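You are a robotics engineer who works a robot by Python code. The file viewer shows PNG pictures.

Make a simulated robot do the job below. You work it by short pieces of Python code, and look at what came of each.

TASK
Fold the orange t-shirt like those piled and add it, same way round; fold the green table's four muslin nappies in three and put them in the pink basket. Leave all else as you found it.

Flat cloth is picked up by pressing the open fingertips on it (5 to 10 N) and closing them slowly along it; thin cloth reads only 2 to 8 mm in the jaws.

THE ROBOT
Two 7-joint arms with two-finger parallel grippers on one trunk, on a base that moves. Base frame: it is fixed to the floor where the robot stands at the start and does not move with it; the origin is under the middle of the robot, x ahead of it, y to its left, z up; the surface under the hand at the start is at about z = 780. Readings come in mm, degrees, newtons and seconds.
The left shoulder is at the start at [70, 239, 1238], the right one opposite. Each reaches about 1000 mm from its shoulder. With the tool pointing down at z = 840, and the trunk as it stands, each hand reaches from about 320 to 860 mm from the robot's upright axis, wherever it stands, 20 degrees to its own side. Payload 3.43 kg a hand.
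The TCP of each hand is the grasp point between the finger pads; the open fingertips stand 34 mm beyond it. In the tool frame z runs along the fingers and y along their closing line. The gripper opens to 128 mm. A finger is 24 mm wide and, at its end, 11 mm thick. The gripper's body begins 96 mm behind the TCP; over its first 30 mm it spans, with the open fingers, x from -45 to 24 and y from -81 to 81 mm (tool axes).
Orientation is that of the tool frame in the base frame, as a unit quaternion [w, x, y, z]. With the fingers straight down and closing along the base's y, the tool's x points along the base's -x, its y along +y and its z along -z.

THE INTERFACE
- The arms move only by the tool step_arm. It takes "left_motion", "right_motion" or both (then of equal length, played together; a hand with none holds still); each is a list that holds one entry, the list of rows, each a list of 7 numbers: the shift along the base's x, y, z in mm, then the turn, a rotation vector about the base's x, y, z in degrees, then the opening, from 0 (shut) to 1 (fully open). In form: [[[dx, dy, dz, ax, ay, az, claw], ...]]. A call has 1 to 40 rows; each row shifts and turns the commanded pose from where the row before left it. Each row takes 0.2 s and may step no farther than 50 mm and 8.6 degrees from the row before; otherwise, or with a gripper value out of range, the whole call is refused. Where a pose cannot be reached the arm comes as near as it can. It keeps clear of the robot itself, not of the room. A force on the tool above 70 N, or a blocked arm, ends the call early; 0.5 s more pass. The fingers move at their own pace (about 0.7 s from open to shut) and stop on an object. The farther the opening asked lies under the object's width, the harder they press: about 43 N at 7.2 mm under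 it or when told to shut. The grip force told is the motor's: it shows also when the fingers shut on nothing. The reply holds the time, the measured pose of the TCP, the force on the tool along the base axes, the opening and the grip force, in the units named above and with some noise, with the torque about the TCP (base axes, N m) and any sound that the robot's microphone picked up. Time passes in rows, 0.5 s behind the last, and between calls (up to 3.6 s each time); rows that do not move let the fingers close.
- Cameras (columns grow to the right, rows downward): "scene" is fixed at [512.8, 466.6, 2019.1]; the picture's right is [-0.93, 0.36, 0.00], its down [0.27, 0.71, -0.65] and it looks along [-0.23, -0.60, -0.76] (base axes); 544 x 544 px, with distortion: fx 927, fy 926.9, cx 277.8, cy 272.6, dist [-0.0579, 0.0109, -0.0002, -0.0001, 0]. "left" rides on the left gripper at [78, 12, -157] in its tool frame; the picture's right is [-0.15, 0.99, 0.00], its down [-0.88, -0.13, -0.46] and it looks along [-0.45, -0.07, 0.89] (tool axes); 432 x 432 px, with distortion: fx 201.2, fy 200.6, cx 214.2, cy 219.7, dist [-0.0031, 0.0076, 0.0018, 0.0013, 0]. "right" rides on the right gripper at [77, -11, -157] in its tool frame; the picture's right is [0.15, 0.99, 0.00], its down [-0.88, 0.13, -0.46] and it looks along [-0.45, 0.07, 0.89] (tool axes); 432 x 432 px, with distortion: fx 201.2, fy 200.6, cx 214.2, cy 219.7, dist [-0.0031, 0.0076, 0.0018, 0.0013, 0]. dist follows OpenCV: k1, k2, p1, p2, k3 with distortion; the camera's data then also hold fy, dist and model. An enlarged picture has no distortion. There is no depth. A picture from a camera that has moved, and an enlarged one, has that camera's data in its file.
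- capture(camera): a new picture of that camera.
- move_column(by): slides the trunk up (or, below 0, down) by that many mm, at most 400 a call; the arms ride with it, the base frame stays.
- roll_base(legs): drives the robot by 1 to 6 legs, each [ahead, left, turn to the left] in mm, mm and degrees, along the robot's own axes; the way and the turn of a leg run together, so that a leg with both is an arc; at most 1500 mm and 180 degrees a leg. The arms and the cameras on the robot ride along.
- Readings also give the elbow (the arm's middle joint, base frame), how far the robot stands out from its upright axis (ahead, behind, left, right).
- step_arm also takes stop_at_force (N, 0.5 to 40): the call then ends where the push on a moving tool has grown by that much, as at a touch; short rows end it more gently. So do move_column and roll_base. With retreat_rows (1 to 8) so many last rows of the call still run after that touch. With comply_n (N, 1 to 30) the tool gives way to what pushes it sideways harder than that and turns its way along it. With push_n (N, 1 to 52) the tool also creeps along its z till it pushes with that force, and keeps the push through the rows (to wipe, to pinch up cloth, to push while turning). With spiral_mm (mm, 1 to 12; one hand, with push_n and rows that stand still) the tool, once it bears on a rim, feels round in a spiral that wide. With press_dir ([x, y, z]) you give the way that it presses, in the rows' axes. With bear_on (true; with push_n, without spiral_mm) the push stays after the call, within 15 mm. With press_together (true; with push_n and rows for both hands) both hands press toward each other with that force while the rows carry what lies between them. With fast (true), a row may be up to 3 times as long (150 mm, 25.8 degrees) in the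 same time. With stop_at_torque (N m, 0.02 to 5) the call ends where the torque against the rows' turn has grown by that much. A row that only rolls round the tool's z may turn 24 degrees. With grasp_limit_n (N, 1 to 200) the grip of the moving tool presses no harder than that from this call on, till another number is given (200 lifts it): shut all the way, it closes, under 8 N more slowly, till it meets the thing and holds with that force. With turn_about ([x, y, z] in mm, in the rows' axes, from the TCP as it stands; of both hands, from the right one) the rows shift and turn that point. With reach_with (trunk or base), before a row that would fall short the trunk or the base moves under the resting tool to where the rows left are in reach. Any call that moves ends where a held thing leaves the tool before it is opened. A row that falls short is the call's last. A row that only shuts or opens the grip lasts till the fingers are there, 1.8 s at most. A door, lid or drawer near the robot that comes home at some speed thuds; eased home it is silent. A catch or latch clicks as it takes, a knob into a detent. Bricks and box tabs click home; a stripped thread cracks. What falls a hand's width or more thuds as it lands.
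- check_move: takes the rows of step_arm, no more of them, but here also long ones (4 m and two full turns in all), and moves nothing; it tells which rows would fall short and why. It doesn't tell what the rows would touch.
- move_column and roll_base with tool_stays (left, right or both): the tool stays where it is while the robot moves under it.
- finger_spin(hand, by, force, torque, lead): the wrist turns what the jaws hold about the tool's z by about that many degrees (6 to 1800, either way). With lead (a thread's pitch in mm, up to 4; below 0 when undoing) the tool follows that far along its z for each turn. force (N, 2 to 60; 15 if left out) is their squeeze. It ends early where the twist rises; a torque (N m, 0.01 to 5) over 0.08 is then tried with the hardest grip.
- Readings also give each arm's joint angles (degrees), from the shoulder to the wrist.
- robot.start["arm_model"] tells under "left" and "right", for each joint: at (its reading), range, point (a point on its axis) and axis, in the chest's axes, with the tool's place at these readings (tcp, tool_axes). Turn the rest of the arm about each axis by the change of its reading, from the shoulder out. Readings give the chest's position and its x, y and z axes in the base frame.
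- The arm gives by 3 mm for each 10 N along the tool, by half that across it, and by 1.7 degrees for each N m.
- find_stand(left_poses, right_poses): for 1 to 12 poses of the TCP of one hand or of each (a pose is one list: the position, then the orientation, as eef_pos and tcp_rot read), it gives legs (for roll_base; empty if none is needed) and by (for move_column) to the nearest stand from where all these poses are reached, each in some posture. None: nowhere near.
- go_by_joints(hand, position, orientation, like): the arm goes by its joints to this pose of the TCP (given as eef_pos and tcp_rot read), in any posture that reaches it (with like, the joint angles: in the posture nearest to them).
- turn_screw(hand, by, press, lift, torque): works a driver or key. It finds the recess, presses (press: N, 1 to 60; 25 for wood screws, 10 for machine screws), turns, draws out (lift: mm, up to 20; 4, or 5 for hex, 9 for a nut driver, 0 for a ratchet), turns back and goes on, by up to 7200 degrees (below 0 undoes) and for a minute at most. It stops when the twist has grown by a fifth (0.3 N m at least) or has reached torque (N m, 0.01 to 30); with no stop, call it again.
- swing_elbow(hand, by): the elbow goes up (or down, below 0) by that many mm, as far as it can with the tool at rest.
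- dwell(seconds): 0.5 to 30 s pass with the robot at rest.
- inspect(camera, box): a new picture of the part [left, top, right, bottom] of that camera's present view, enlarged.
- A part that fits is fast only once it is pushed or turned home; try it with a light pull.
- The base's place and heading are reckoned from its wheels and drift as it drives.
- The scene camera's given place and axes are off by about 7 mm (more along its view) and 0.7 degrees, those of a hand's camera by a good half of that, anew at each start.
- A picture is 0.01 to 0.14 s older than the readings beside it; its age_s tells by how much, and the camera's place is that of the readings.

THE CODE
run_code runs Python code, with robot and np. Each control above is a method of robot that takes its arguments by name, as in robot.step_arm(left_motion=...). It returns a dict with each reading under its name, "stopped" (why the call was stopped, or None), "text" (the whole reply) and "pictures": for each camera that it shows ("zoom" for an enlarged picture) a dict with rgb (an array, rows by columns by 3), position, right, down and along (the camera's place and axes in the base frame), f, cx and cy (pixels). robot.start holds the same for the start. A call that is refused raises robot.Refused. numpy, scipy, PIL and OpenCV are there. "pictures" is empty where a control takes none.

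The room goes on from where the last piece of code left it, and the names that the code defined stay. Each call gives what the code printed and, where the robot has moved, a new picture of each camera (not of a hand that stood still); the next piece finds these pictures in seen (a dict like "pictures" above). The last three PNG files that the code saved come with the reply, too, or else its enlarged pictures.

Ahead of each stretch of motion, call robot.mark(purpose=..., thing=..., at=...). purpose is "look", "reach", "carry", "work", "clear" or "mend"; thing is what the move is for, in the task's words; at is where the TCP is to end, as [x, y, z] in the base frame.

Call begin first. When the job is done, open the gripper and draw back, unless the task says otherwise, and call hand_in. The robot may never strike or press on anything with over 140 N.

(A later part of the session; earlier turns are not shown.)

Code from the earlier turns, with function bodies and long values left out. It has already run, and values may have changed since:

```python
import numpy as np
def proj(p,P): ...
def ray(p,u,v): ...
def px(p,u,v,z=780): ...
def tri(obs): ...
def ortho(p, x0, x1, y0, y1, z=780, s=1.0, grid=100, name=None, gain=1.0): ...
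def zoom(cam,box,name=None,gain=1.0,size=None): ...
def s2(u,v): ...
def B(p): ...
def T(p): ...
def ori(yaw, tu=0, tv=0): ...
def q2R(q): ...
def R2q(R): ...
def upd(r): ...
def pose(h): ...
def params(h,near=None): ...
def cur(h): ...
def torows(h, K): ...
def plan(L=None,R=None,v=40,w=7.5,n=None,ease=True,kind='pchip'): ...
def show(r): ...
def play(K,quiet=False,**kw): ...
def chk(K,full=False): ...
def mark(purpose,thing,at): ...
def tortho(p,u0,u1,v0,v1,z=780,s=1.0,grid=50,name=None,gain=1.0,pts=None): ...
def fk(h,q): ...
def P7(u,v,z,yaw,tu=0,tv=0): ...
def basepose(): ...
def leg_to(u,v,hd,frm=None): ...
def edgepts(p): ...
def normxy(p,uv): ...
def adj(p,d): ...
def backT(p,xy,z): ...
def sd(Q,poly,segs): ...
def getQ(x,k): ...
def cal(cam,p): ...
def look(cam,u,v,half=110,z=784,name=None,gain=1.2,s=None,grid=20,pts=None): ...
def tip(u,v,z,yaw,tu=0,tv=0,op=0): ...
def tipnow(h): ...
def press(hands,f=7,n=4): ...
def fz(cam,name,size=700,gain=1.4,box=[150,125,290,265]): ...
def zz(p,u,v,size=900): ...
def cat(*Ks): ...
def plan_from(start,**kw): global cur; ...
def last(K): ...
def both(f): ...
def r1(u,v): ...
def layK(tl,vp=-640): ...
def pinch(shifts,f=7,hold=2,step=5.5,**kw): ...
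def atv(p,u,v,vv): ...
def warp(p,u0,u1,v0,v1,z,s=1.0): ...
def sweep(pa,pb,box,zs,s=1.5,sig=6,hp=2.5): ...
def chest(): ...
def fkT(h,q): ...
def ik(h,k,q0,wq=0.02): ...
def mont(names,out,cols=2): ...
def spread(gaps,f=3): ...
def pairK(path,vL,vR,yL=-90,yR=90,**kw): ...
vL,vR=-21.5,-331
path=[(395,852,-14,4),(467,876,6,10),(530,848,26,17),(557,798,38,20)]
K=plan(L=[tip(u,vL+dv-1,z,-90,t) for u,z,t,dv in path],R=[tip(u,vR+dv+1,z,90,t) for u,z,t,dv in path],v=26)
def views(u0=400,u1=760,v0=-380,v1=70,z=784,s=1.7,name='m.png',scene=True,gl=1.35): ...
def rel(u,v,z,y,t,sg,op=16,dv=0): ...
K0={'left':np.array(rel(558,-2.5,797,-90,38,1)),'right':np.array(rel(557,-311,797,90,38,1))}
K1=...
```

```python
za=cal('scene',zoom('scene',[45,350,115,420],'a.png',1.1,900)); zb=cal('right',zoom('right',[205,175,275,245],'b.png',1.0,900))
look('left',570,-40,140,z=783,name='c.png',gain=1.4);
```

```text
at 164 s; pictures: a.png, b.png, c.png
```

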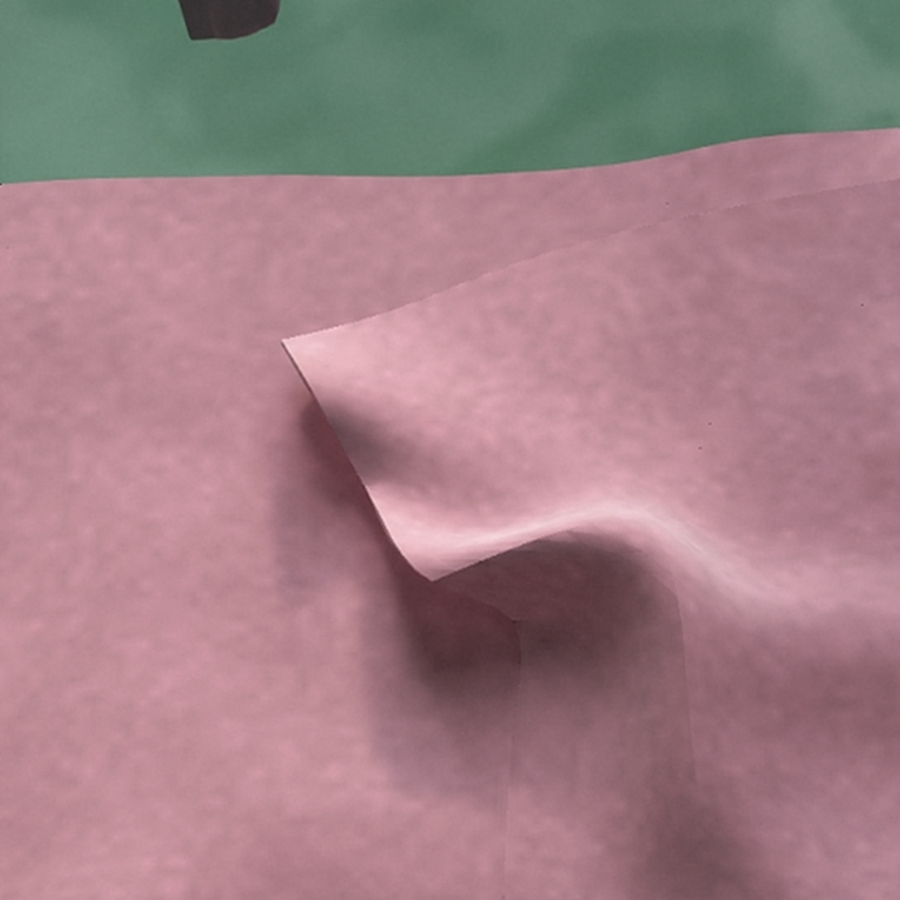

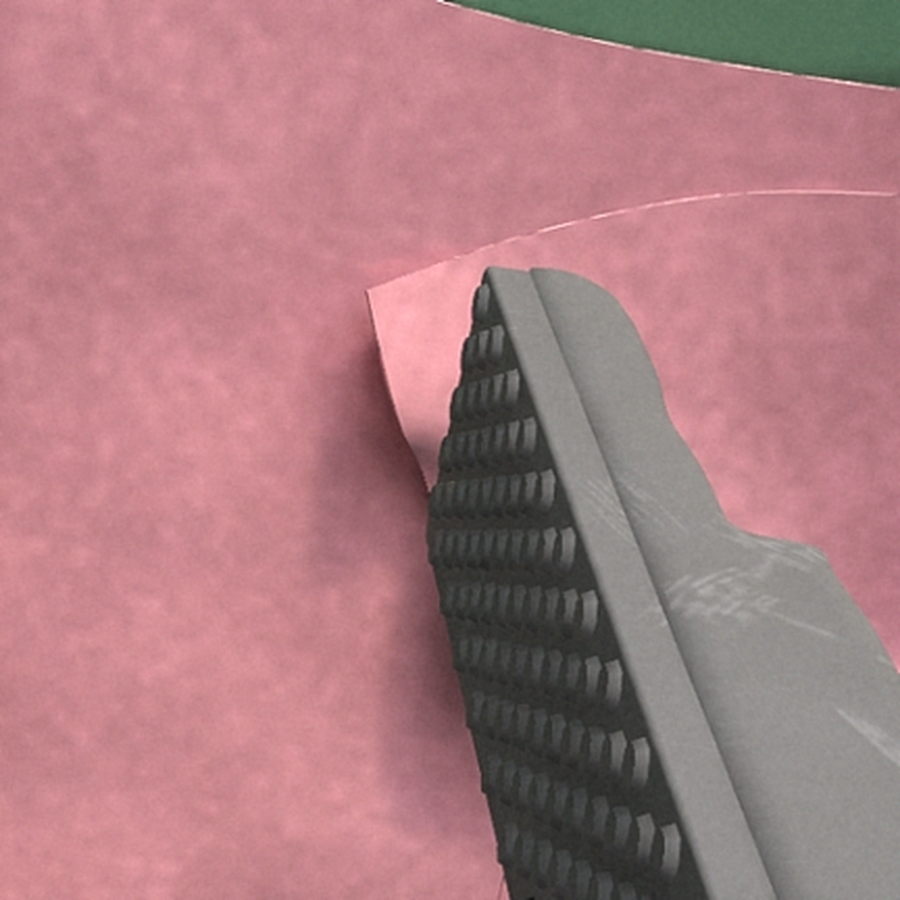

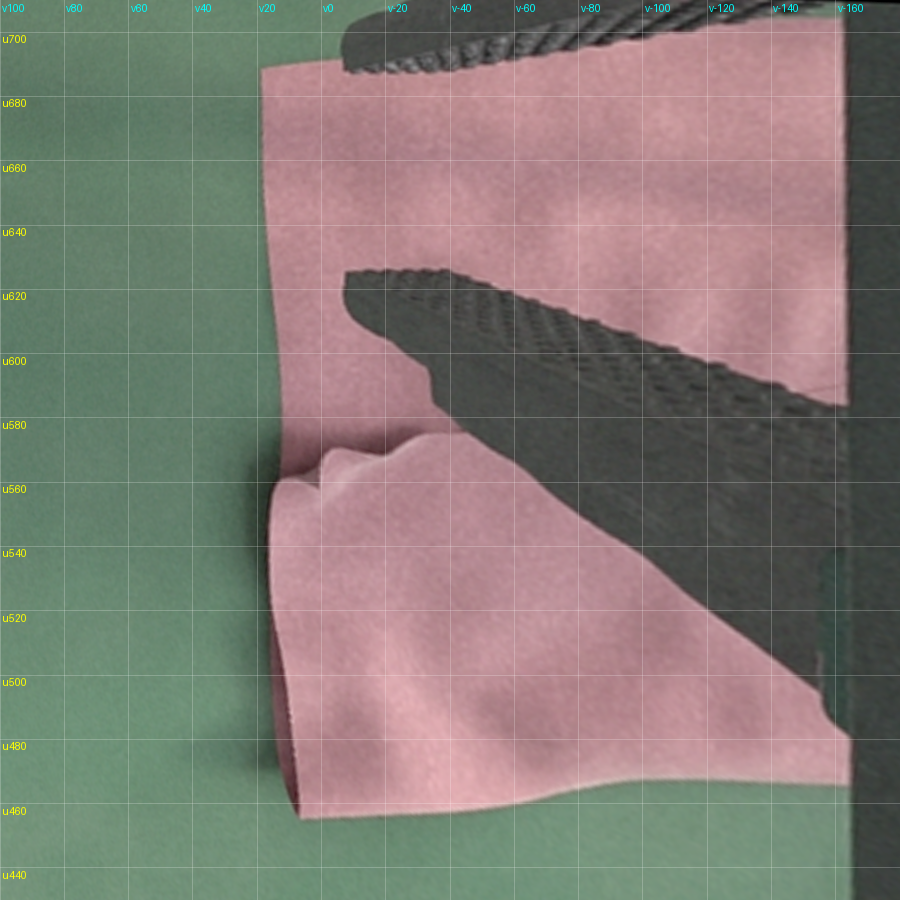

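```python
X,e=tri([zz(za,283,341),zz(zb,368,291)]); print(T(X).round(1),e)
print(T(px(*zz(zb,368,291),z=786)),T(px(*zz(za,433,580),z=792)),T(px(*zz(za,520,622),z=783)))
zs=cal('scene',zoom('scene',[5,345,45,385],'a.png',1.1,600)); zr_=cal('right',zoom('right',[160,150,200,190],'b.png',1.0,600))
```

```text
[ 626.2 -294.5  785.5] [array([ 8.4, -2.7]), array([-7.9,  1.3])]
[ 624.5788533  -295.19056446  786.        ] [ 605.89088888 -251.39986435  792.        ] [ 596.53381743 -250.29251846  783.        ]
at 164 s; pictures: a.png, b.png
```

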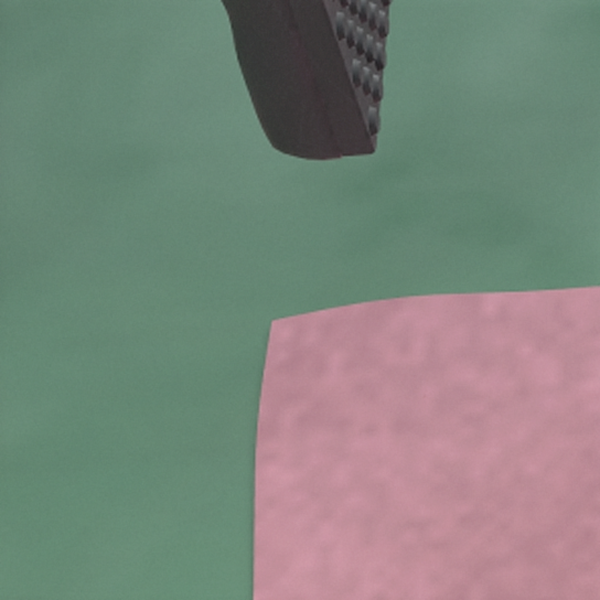

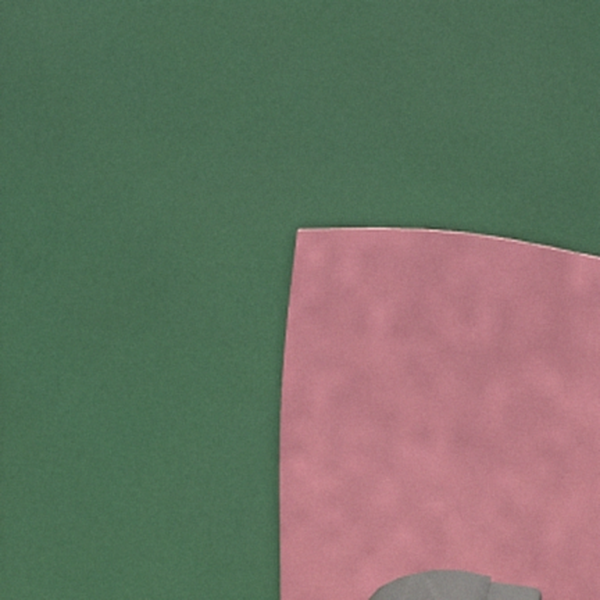

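```python
mark('mend','pink muslin nappy',[608,-287,816])
K=plan(R=[tip(614,-290,815,108,0,0,34),tip(609,-287,783.5,112,0,0,32)],v=22)
r=play(K,quiet=True)
r=play({'right':np.array([cur('right')]*4)},quiet=True,push_n=3.5)
print(tipnow('right'),r['right_force'])
fz('right','a0.png',600,1.0)
r=pinch({'right':(-11,-4)},f=3.5); print(tipnow('right'))
fz('right','a1.png',600,1.0)
mont(['a0.png','a1.png'],'m.png'); zoom('scene',[35,330,135,430],'a.png',1.1,800);
```

```text
[ 608.86308945 -287.41092573  781.30033992] [-0.6, -0.1, 5.0]
t=168.0 stopped=None
 l: uvz=[659.1   4.4 879.7] ypr=[-89.8   0.   -0.2] open=43.5 gf=0.1 F=[-0.5, -0.3, 0.7] j=[76, 29, -104, 81, 80, -68, -34] elb=[ 451.  239. 1252.]
 r: uvz=[ 599.  -290.3  816.7] ypr=[112.2  -0.4  -0.3] open=2.0 gf=15.9 F=[2.1, 0.4, 4.5] j=[66, 25, -99, 86, 68, -70, -45] elb=[ 442. -568. 1181.]
 ! right joints allow a turn about the tool's z of: [270.0, -130.0]
[ 599.27645549 -290.11713843  782.70135965]
at 168 s; pictures: scene, right, m.png, a.png
```

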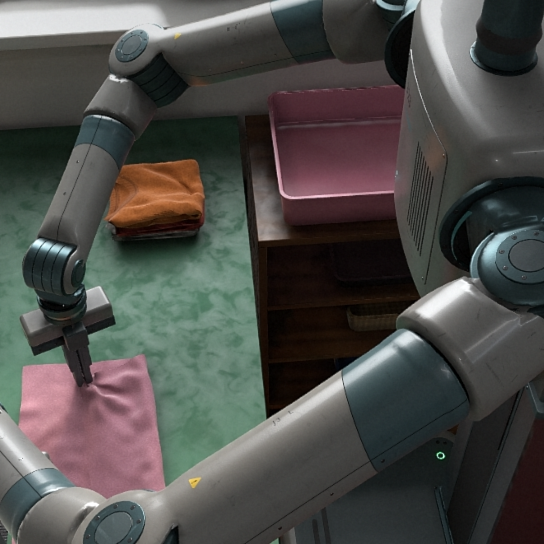

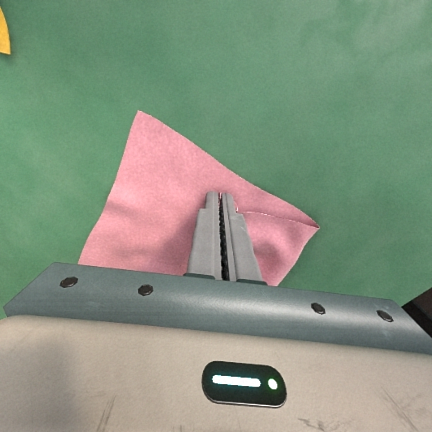

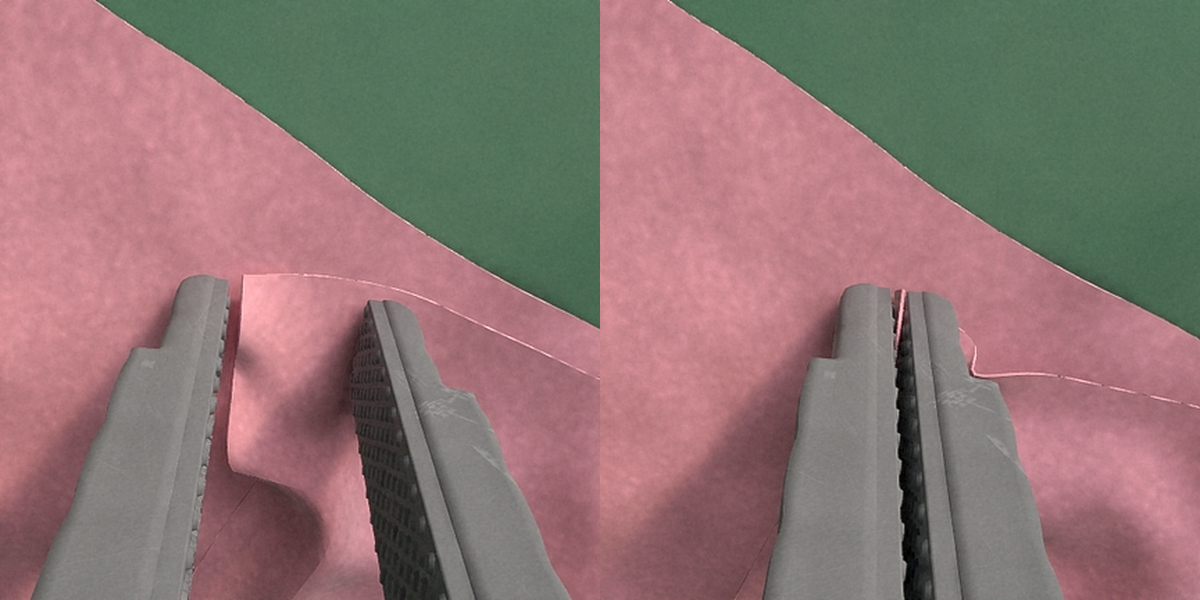

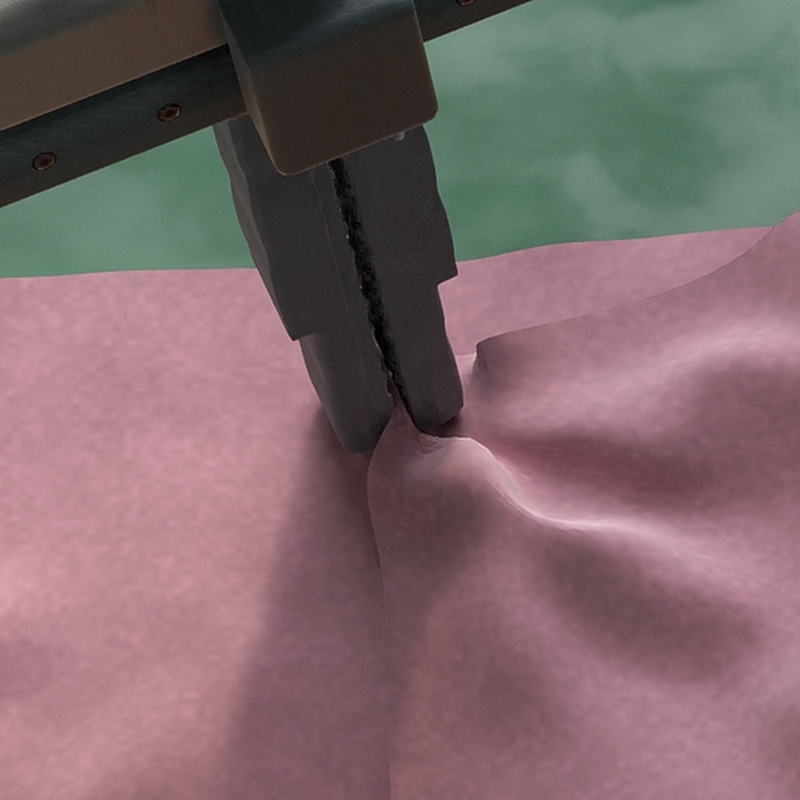

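```python
mark('mend','pink muslin nappy',[575,-313,826])
K=plan(R=[tip(566,-298,845,102,0),tip(494,-306,872,92,5),tip(520,-311,845,90,20),tip(555,-313,797,90,34)],v=24)
r=play(K); print(tipnow('right'))
views();
```

```text
t=171.3 stopped=None
 l: uvz=[659.4   4.4 879.8] ypr=[-89.8   0.   -0.2] open=43.5 gf=0.1 F=[-0.4, -0.2, 0.5] j=[76, 29, -104, 81, 80, -68, -34] elb=[ 452.  239. 1253.]
 r: uvz=[ 572.8 -313.7  824.2] ypr=[89.8 34.4  0.1] open=2.0 gf=16.2 F=[-0.1, 3.1, -1.2] j=[63, 15, -93, 53, 96, -94, -51] elb=[ 453. -497. 1161.]
 ! right joints allow a turn about the tool's z of: [220.0, -120.0]
[ 553.54061972 -313.77430658  796.15823188]
at 171 s; pictures: scene, right, v_left.png, v_right.png, v_scene.png
```

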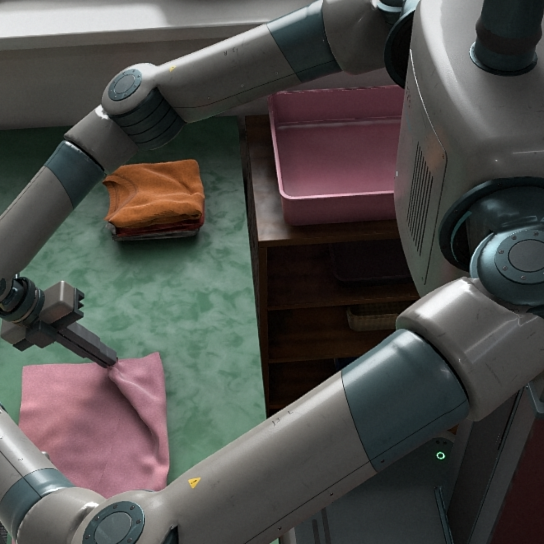

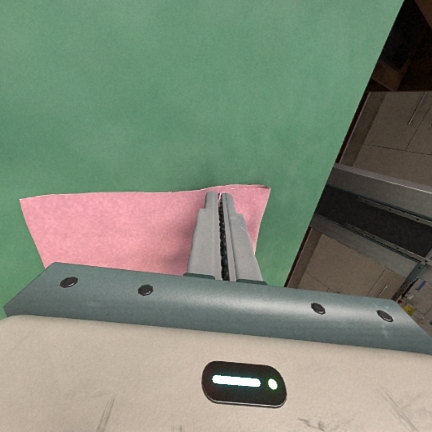

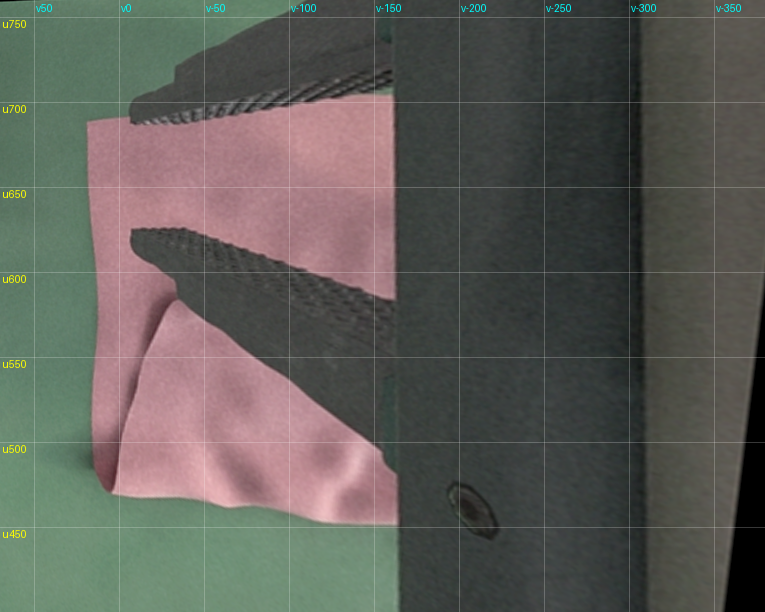

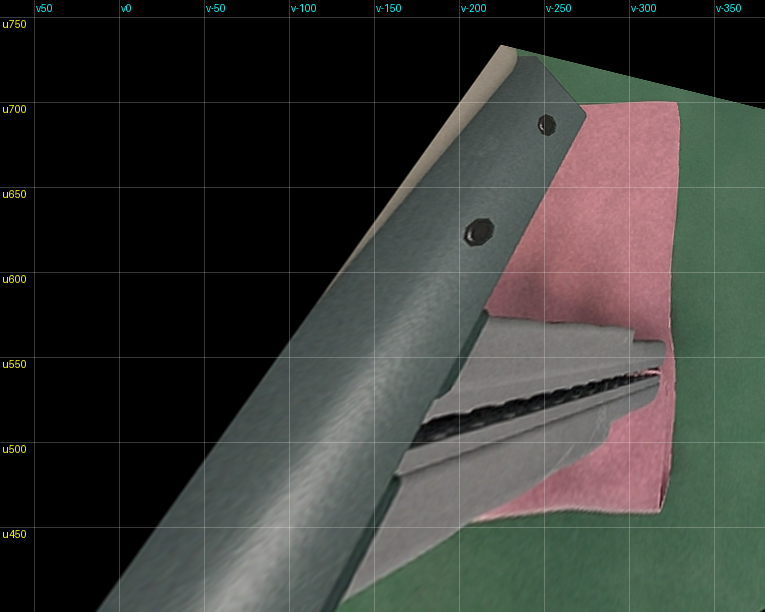

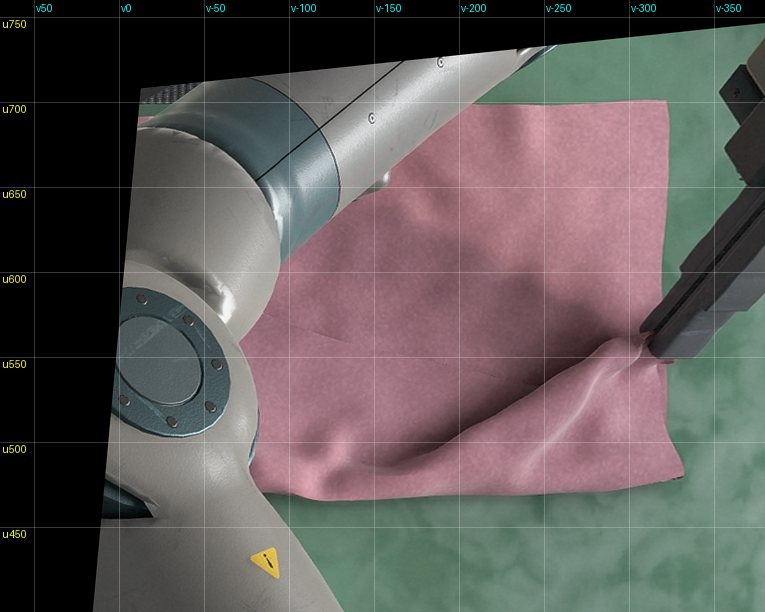

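```python
mark('mend','pink muslin nappy',[575,-40,850])
K=plan(L=[tip(585,-40,825,-100,0,0,34)],v=25)
pa=cal('left',zoom('left',[110,160,230,280],'a0.png',1.5,700))
r=play(K,quiet=True)
pb=cal('left',zoom('left',[150,130,270,250],'a1.png',1.5,700)); mont(['a0.png','a1.png'],'m.png')
look('left',560,-50,90,z=786,name='c.png',gain=1.5);
```

```text
at 173 s; pictures: scene, left, m.png, c.png
```

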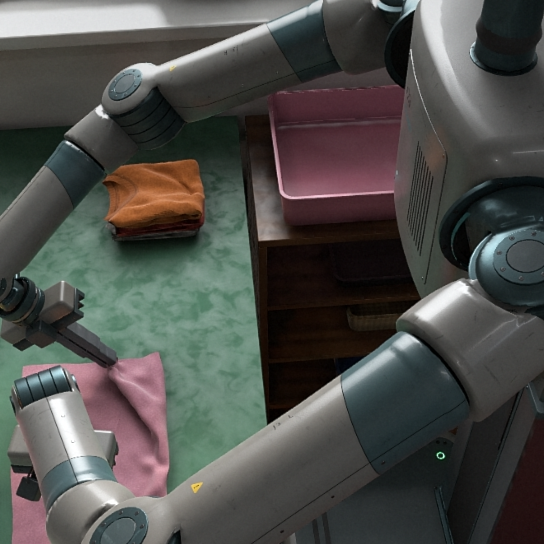

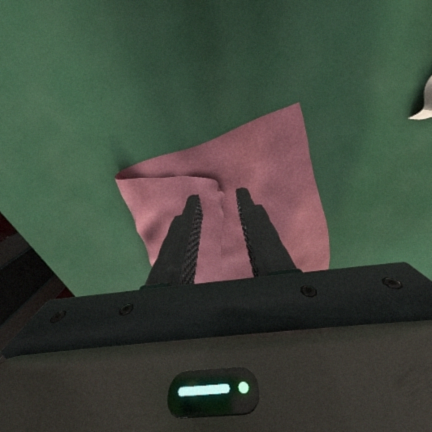

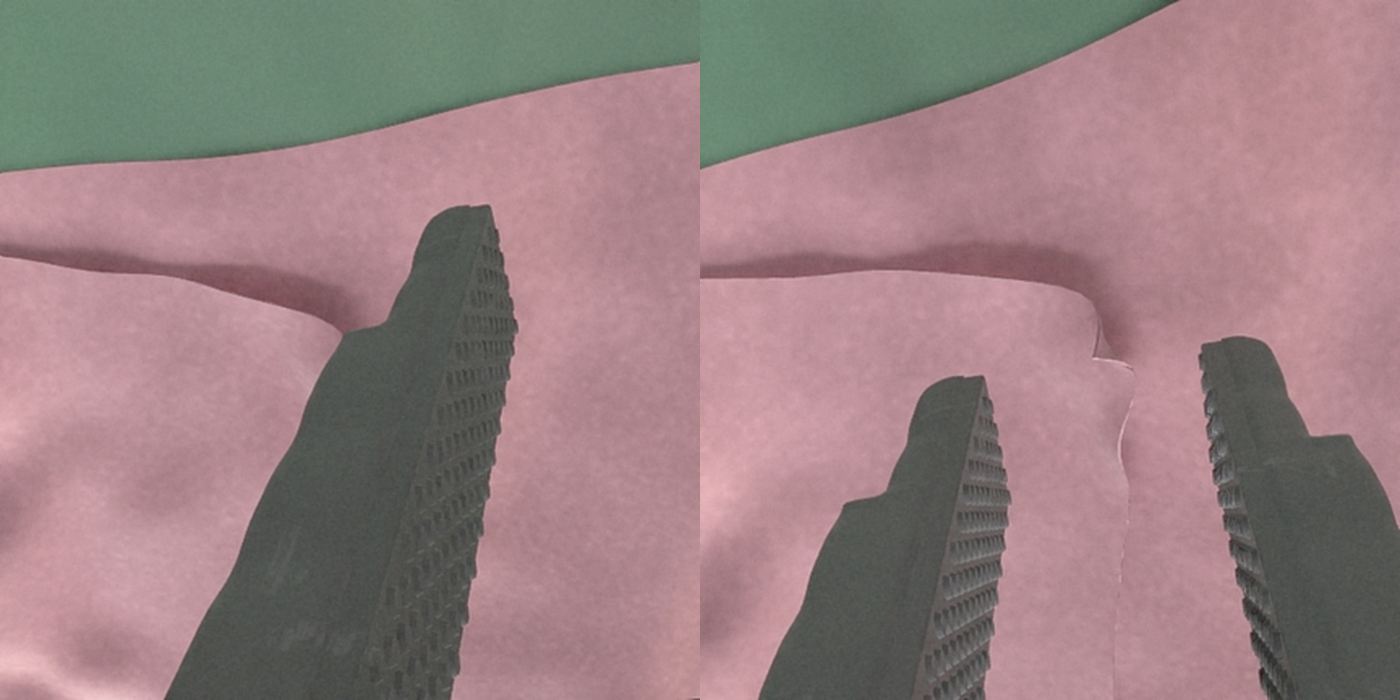

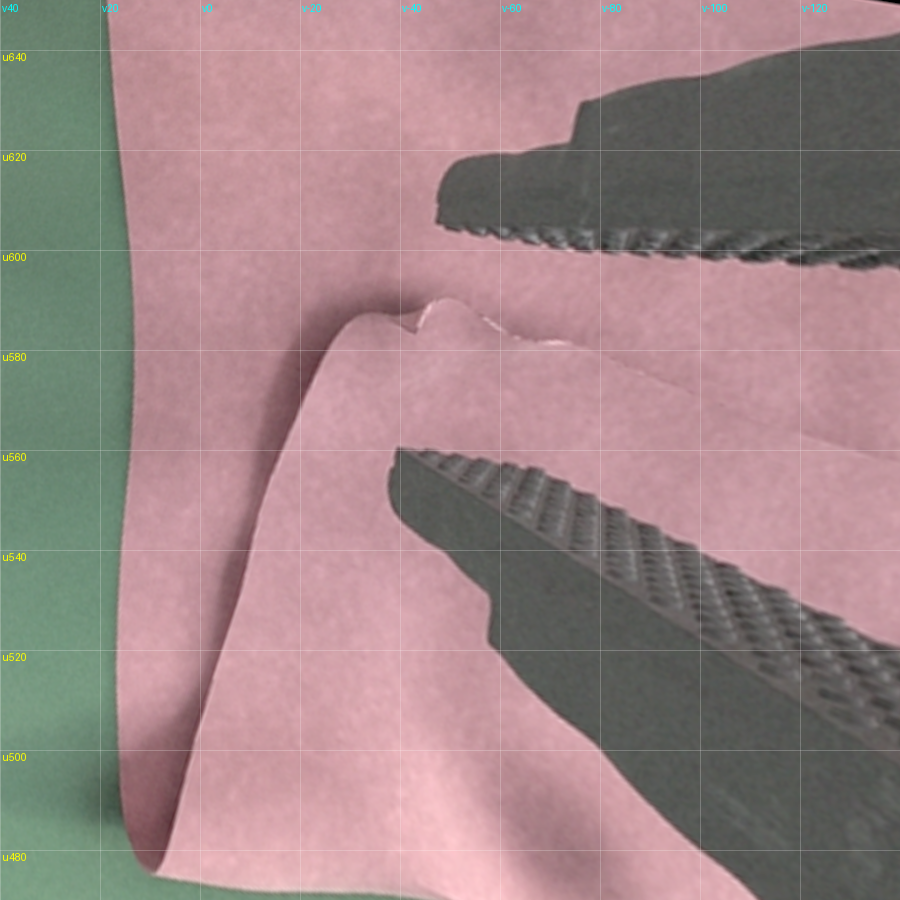

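```python
K=plan(L=[tip(578,-40,783.5,-107,0,0,33)],v=20)
r=play(K,quiet=True)
r=play({'left':np.array([cur('left')]*4)},quiet=True,push_n=3.5)
print(tipnow('left'),r['left_force'])
fz('left','a0.png',600,1.5)
r=pinch({'left':(-12,4)},f=3.5); print(tipnow('left'))
fz('left','a1.png',600,1.5)
mont(['a0.png','a1.png'],'m.png')
```

```text
[577.97249239 -40.40594644 781.50054382] [-0.5, 0.4, 4.2]
t=176.9 stopped=None
 l: uvz=[566.8 -37.2 815.6] ypr=[-107.2    0.1    0.1] open=8.5 gf=33.3 F=[2.3, -0.2, 3.0] j=[71, 28, -109, 92, 70, -64, -35] elb=[ 441.  235. 1214.]
 r: uvz=[ 572.9 -314.1  824. ] ypr=[89.7 34.2  0.1] open=2.0 gf=15.7 F=[0.0, 2.7, -1.1] j=[63, 15, -93, 53, 96, -93, -51] elb=[ 453. -497. 1162.]
 ! left joints allow a turn about the tool's z of: [140.0, -270.0]
[566.74769225 -37.29679172 781.60006798]
at 177 s; pictures: scene, left, m.png
```

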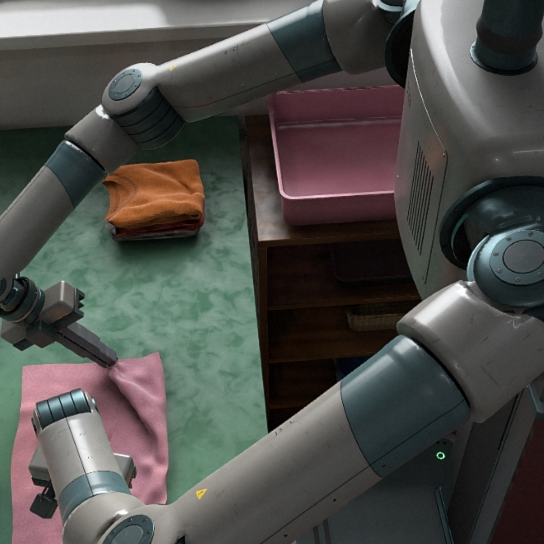

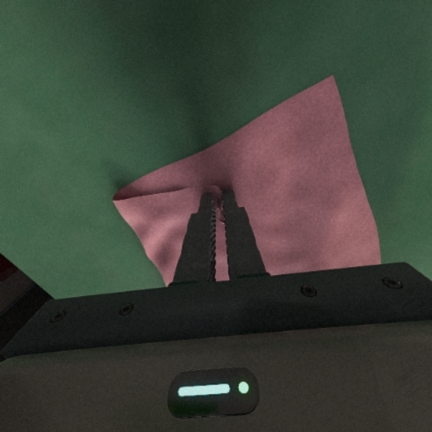

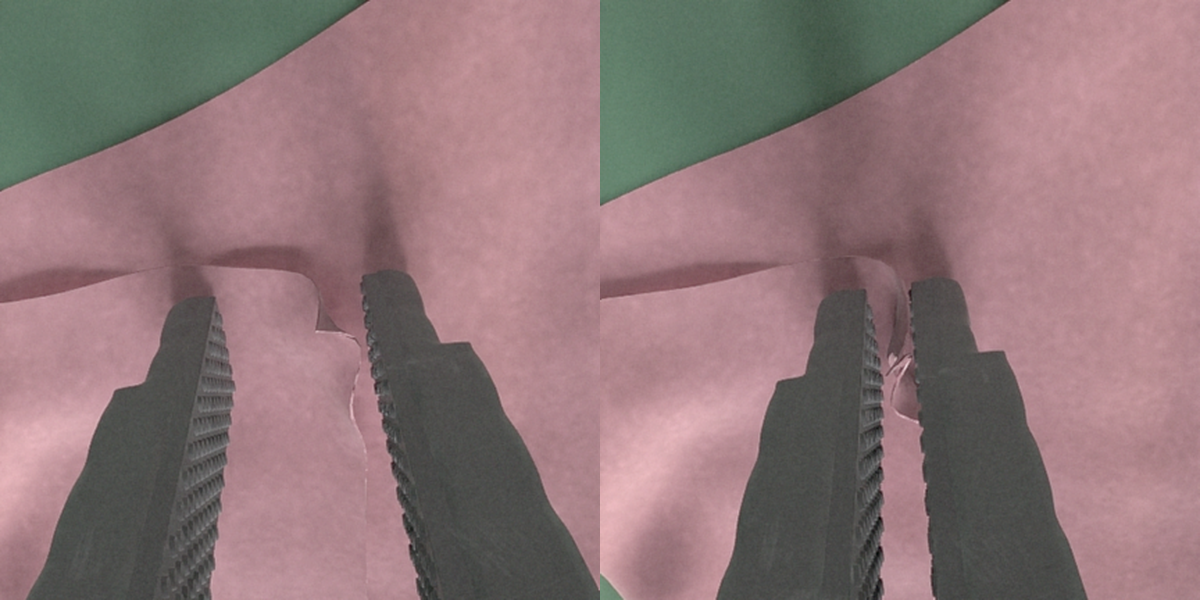

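```python
mark('mend','pink muslin nappy',[570,0,826])
K=plan(L=[tip(540,-16,835,-98,5),tip(492,-2,866,-90,8)],R=[tip(533,-314,835,90,22),tip(496,-314,866,90,8)],v=24)
r=play(K); print(tipnow('left'),tipnow('right'))
fz('left','a.png',800,1.5,box=[120,100,320,300]); zoom('scene',[0,320,224,544],'b.png',1.1,800);
```

```text
t=178.7 stopped=None
 l: uvz=[496.5  -1.2 899. ] ypr=[-90.1   8.    0.1] open=8.5 gf=32.4 F=[-0.5, -0.3, 0.1] j=[76, 38, -107, 109, 78, -72, -16] elb=[ 421.  297. 1258.]
 r: uvz=[ 500.9 -313.9  900. ] ypr=[90.3  8.1 -0.3] open=2.0 gf=16.0 F=[0.6, 1.5, -0.7] j=[68, 34, -96, 107, 75, -81, -15] elb=[ 426. -629. 1212.]
 ! left joints allow a turn about the tool's z of: [150.0, -190.0]
 ! right joints allow a turn about the tool's z of: [190.0, -160.0]
[491.7818854   -1.28348583 865.33166317] [ 496.08162802 -313.6662448   866.33760669]
at 179 s; pictures: scene, right, left, a.png, b.png
```

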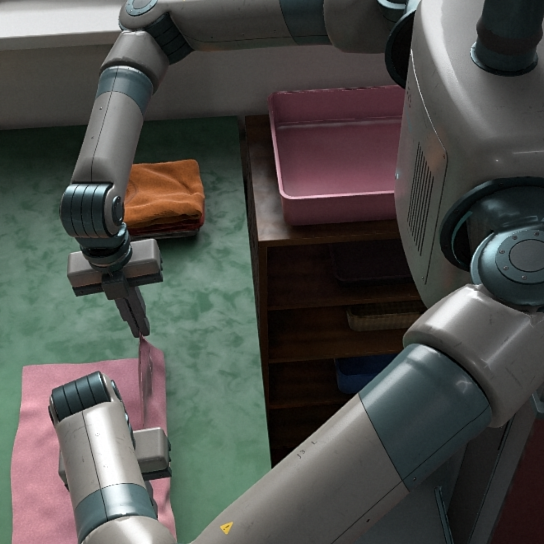

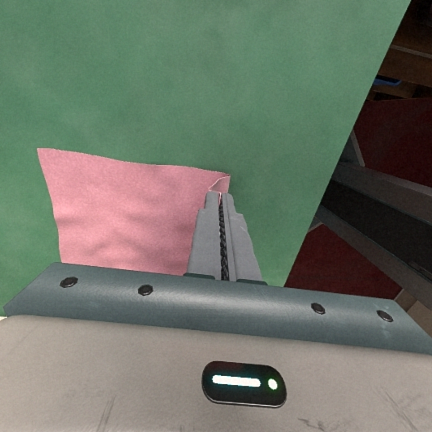

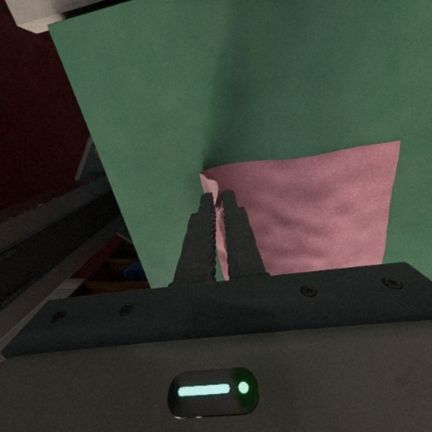

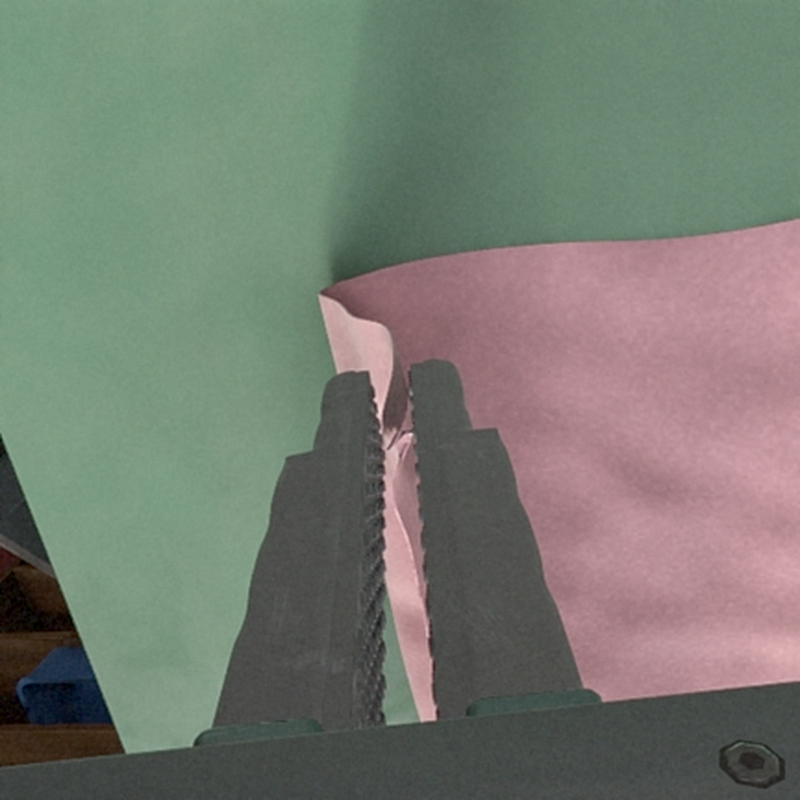

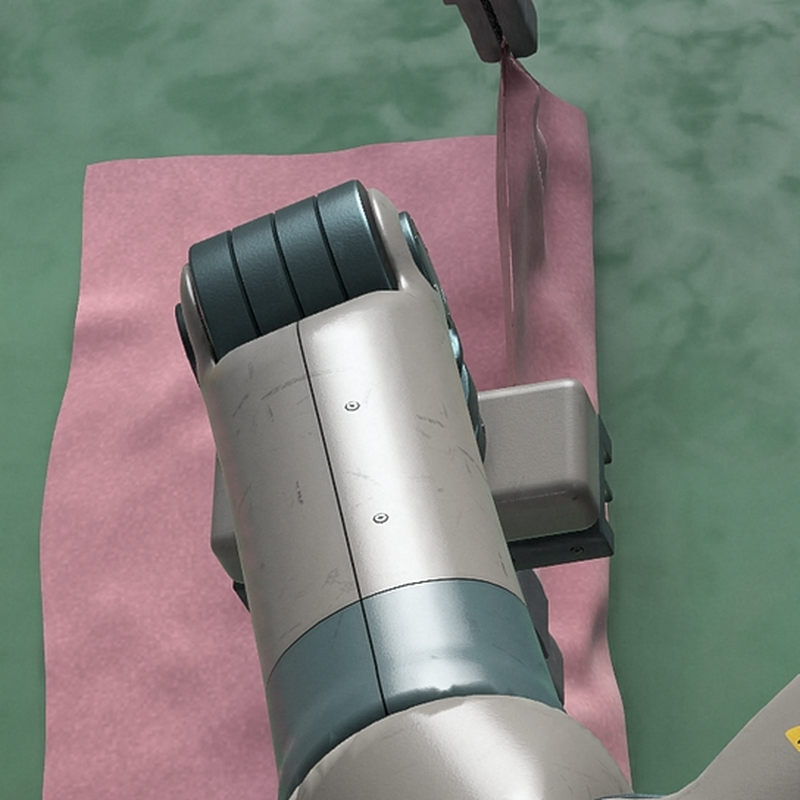

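```python
K0=plan(L=[tip(524,1,840,-90,24),tip(549,2,797,-90,36)],R=[tip(529,-314,840,90,24),tip(556,-314,797,90,36)],v=22)
Kr={'left':np.array(rel(549,2,797,-90,36,1,op=20)),'right':np.array(rel(556,-314,797,90,36,1))}
K1=plan_from(last(Kr),L=[tip(620,3,835,-90,15,0,32),tip(662,5,836,-90,0,0,40)],R=[tip(625,-314,835,90,15,0,32),tip(672,-314,836,90,0,0,40)],ease=False,w=6.5)
r=play(K0,quiet=True)
mark('reach','pink muslin nappy',[672,-314,870])
r=play(cat(Kr,K1))
views();
```

```text
t=182.9 stopped=None
 l: uvz=[661.8   5.  869.4] ypr=[-90.    0.   -0.2] open=40.5 gf=0.0 F=[-0.5, 0.8, 0.7] j=[77, 28, -107, 80, 81, -66, -35] elb=[ 455.  234. 1253.]
 r: uvz=[ 672.2 -314.3  869.4] ypr=[90.2 -0.4  0.2] open=41.1 gf=0.0 F=[-0.2, 0.6, 0.4] j=[71, 24, -97, 76, 75, -72, -34] elb=[ 461. -560. 1219.]
 ! left joints allow a turn about the tool's z of: [130.0, -210.0]
 ! right joints allow a turn about the tool's z of: [260.0, -130.0]
at 183 s; pictures: scene, right, left, v_left.png, v_right.png, v_scene.png
```

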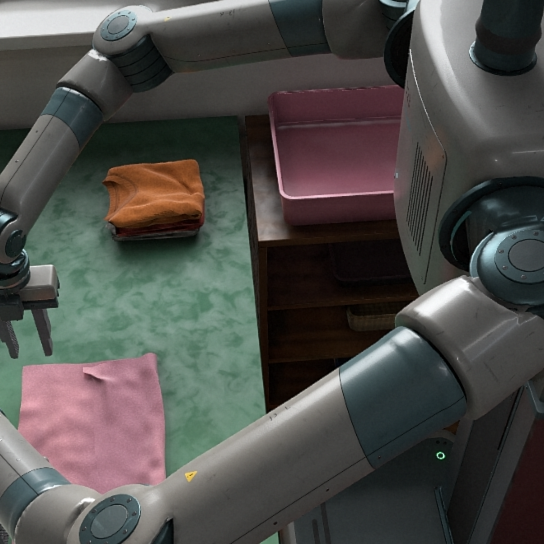

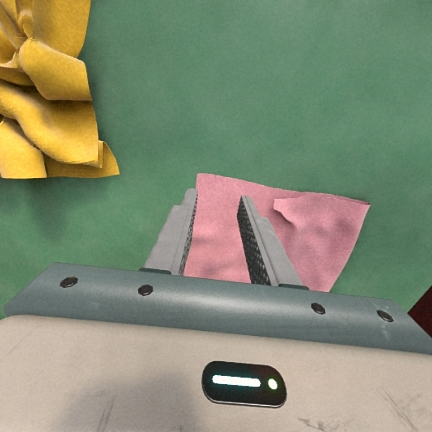

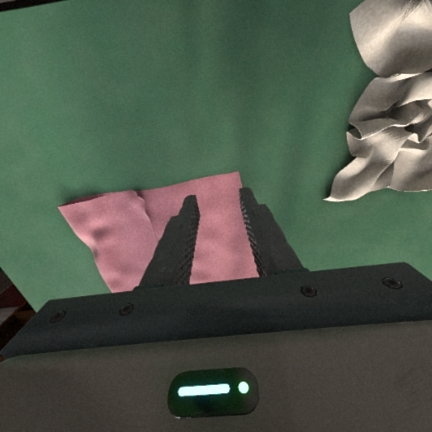

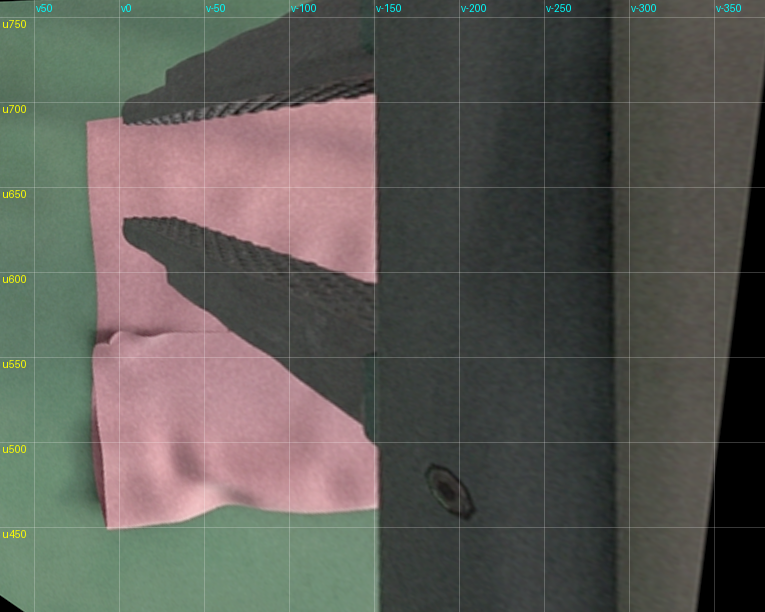

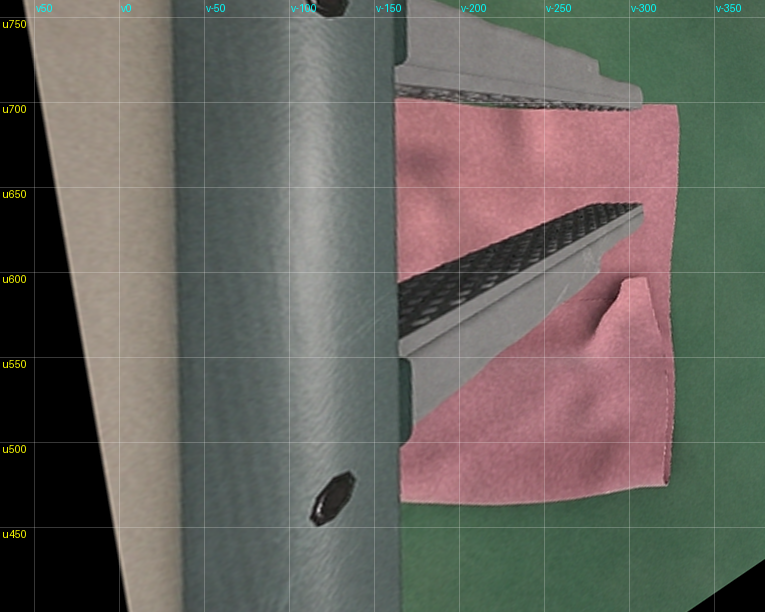

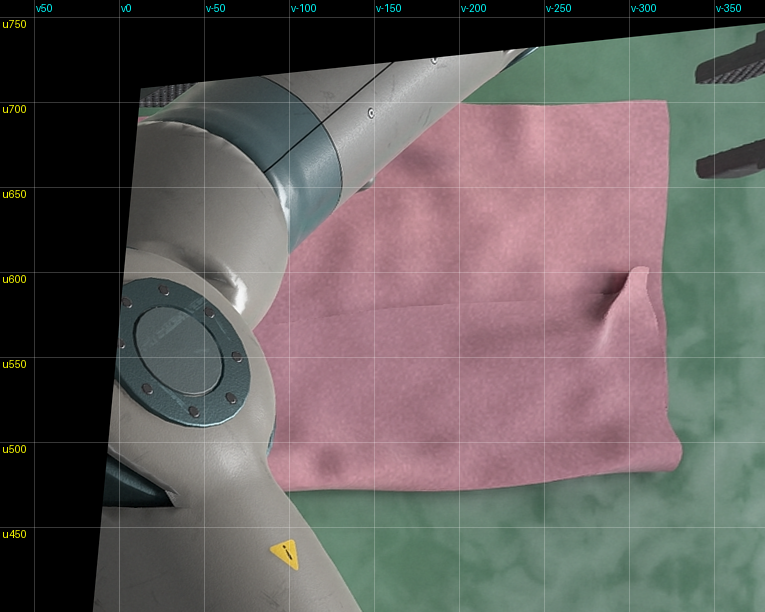

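```python
def grab(L=None,R=None,sL=(0,0),sR=(0,0),f=7,n=4,v=22,pics=True):
    hs=[h for h,k in (('left',L),('right',R)) if k is not None]
    r=play(plan(L=L,R=R,v=v),quiet=True)
    r=play({h:np.array([cur(h)]*n) for h in hs},quiet=True,push_n=f)
    print([ (tipnow(h).round(1),r[h+'_force']) for h in hs]); nm=[]
    for h in hs: fz(h,f'{h}0.png',600,1.5 if h=='left' else 1.0); nm.append(f'{h}0.png')
    r=pinch({h:(sL if h=='left' else sR) for h in hs},f=f); print([tipnow(h).round(1) for h in hs])
    for h in hs: fz(h,f'{h}1.png',600,1.5 if h=='left' else 1.0); nm.append(f'{h}1.png')
    mont(nm,'m.png'); return r
r=grab(L=[tip(664,4,783,-90,0,0,40)],R=[tip(673,-314,783,90,0,0,40)],sL=(-19,0),sR=(-19,0))
```

```text
[(array([664. ,   4.4, 781.1]), [-0.5, 1.3, 7.9]), (array([ 672.8, -314.5,  780.8]), [-0.5, 0.1, 7.8])]
t=187.5 stopped=None
 l: uvz=[646.4   4.2 815.2] ypr=[-90.1  -0.7   0.1] open=2.0 gf=27.3 F=[3.1, -0.9, 7.4] j=[71, 27, -107, 77, 77, -62, -34] elb=[ 446.  228. 1218.]
 r: uvz=[ 655.8 -313.9  814.8] ypr=[89.8 -0.1 -0.2] open=2.0 gf=32.7 F=[5.8, -1.4, 7.4] j=[66, 23, -97, 73, 72, -68, -34] elb=[ 449. -553. 1185.]
 ! left joints allow a turn about the tool's z of: [130.0, -210.0]
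 ! right joints allow a turn about the tool's z of: [260.0, -140.0]
[array([646.8,   4.1, 781.2]), array([ 655.9, -313.8,  780.8])]
at 188 s; pictures: scene, right, left, m.png
```

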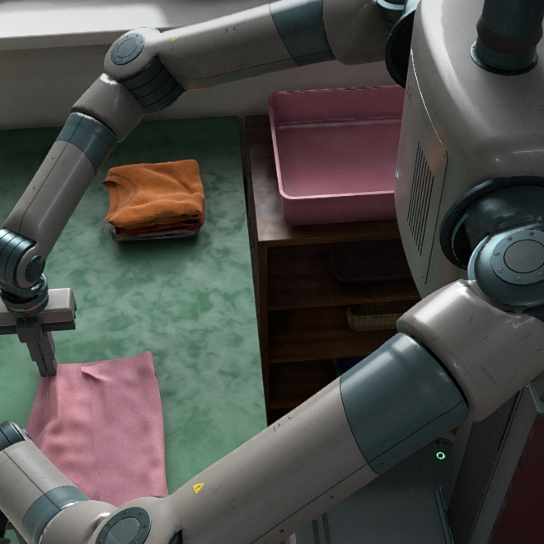

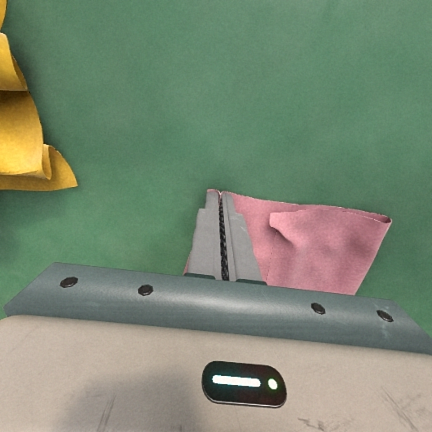

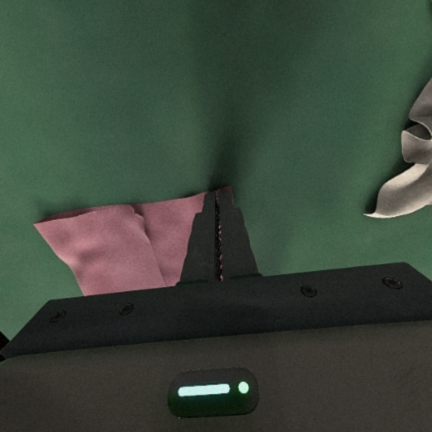

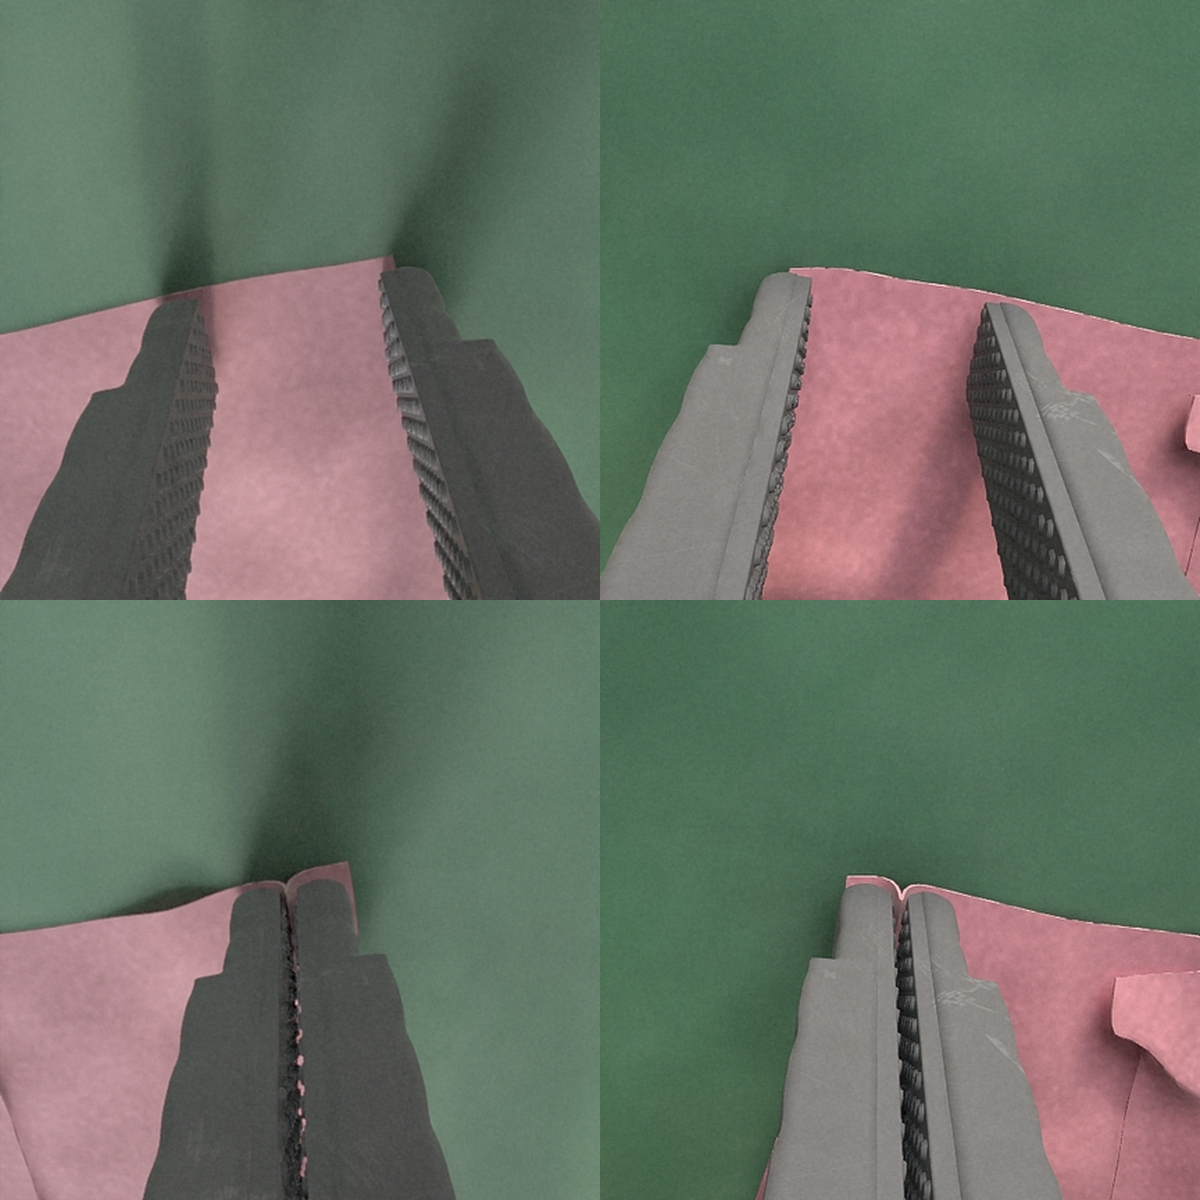

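```python
views(u0=420,u1=720,s=2.0);
```

```text
at 188 s; pictures: v_left.png, v_right.png, v_scene.png
```

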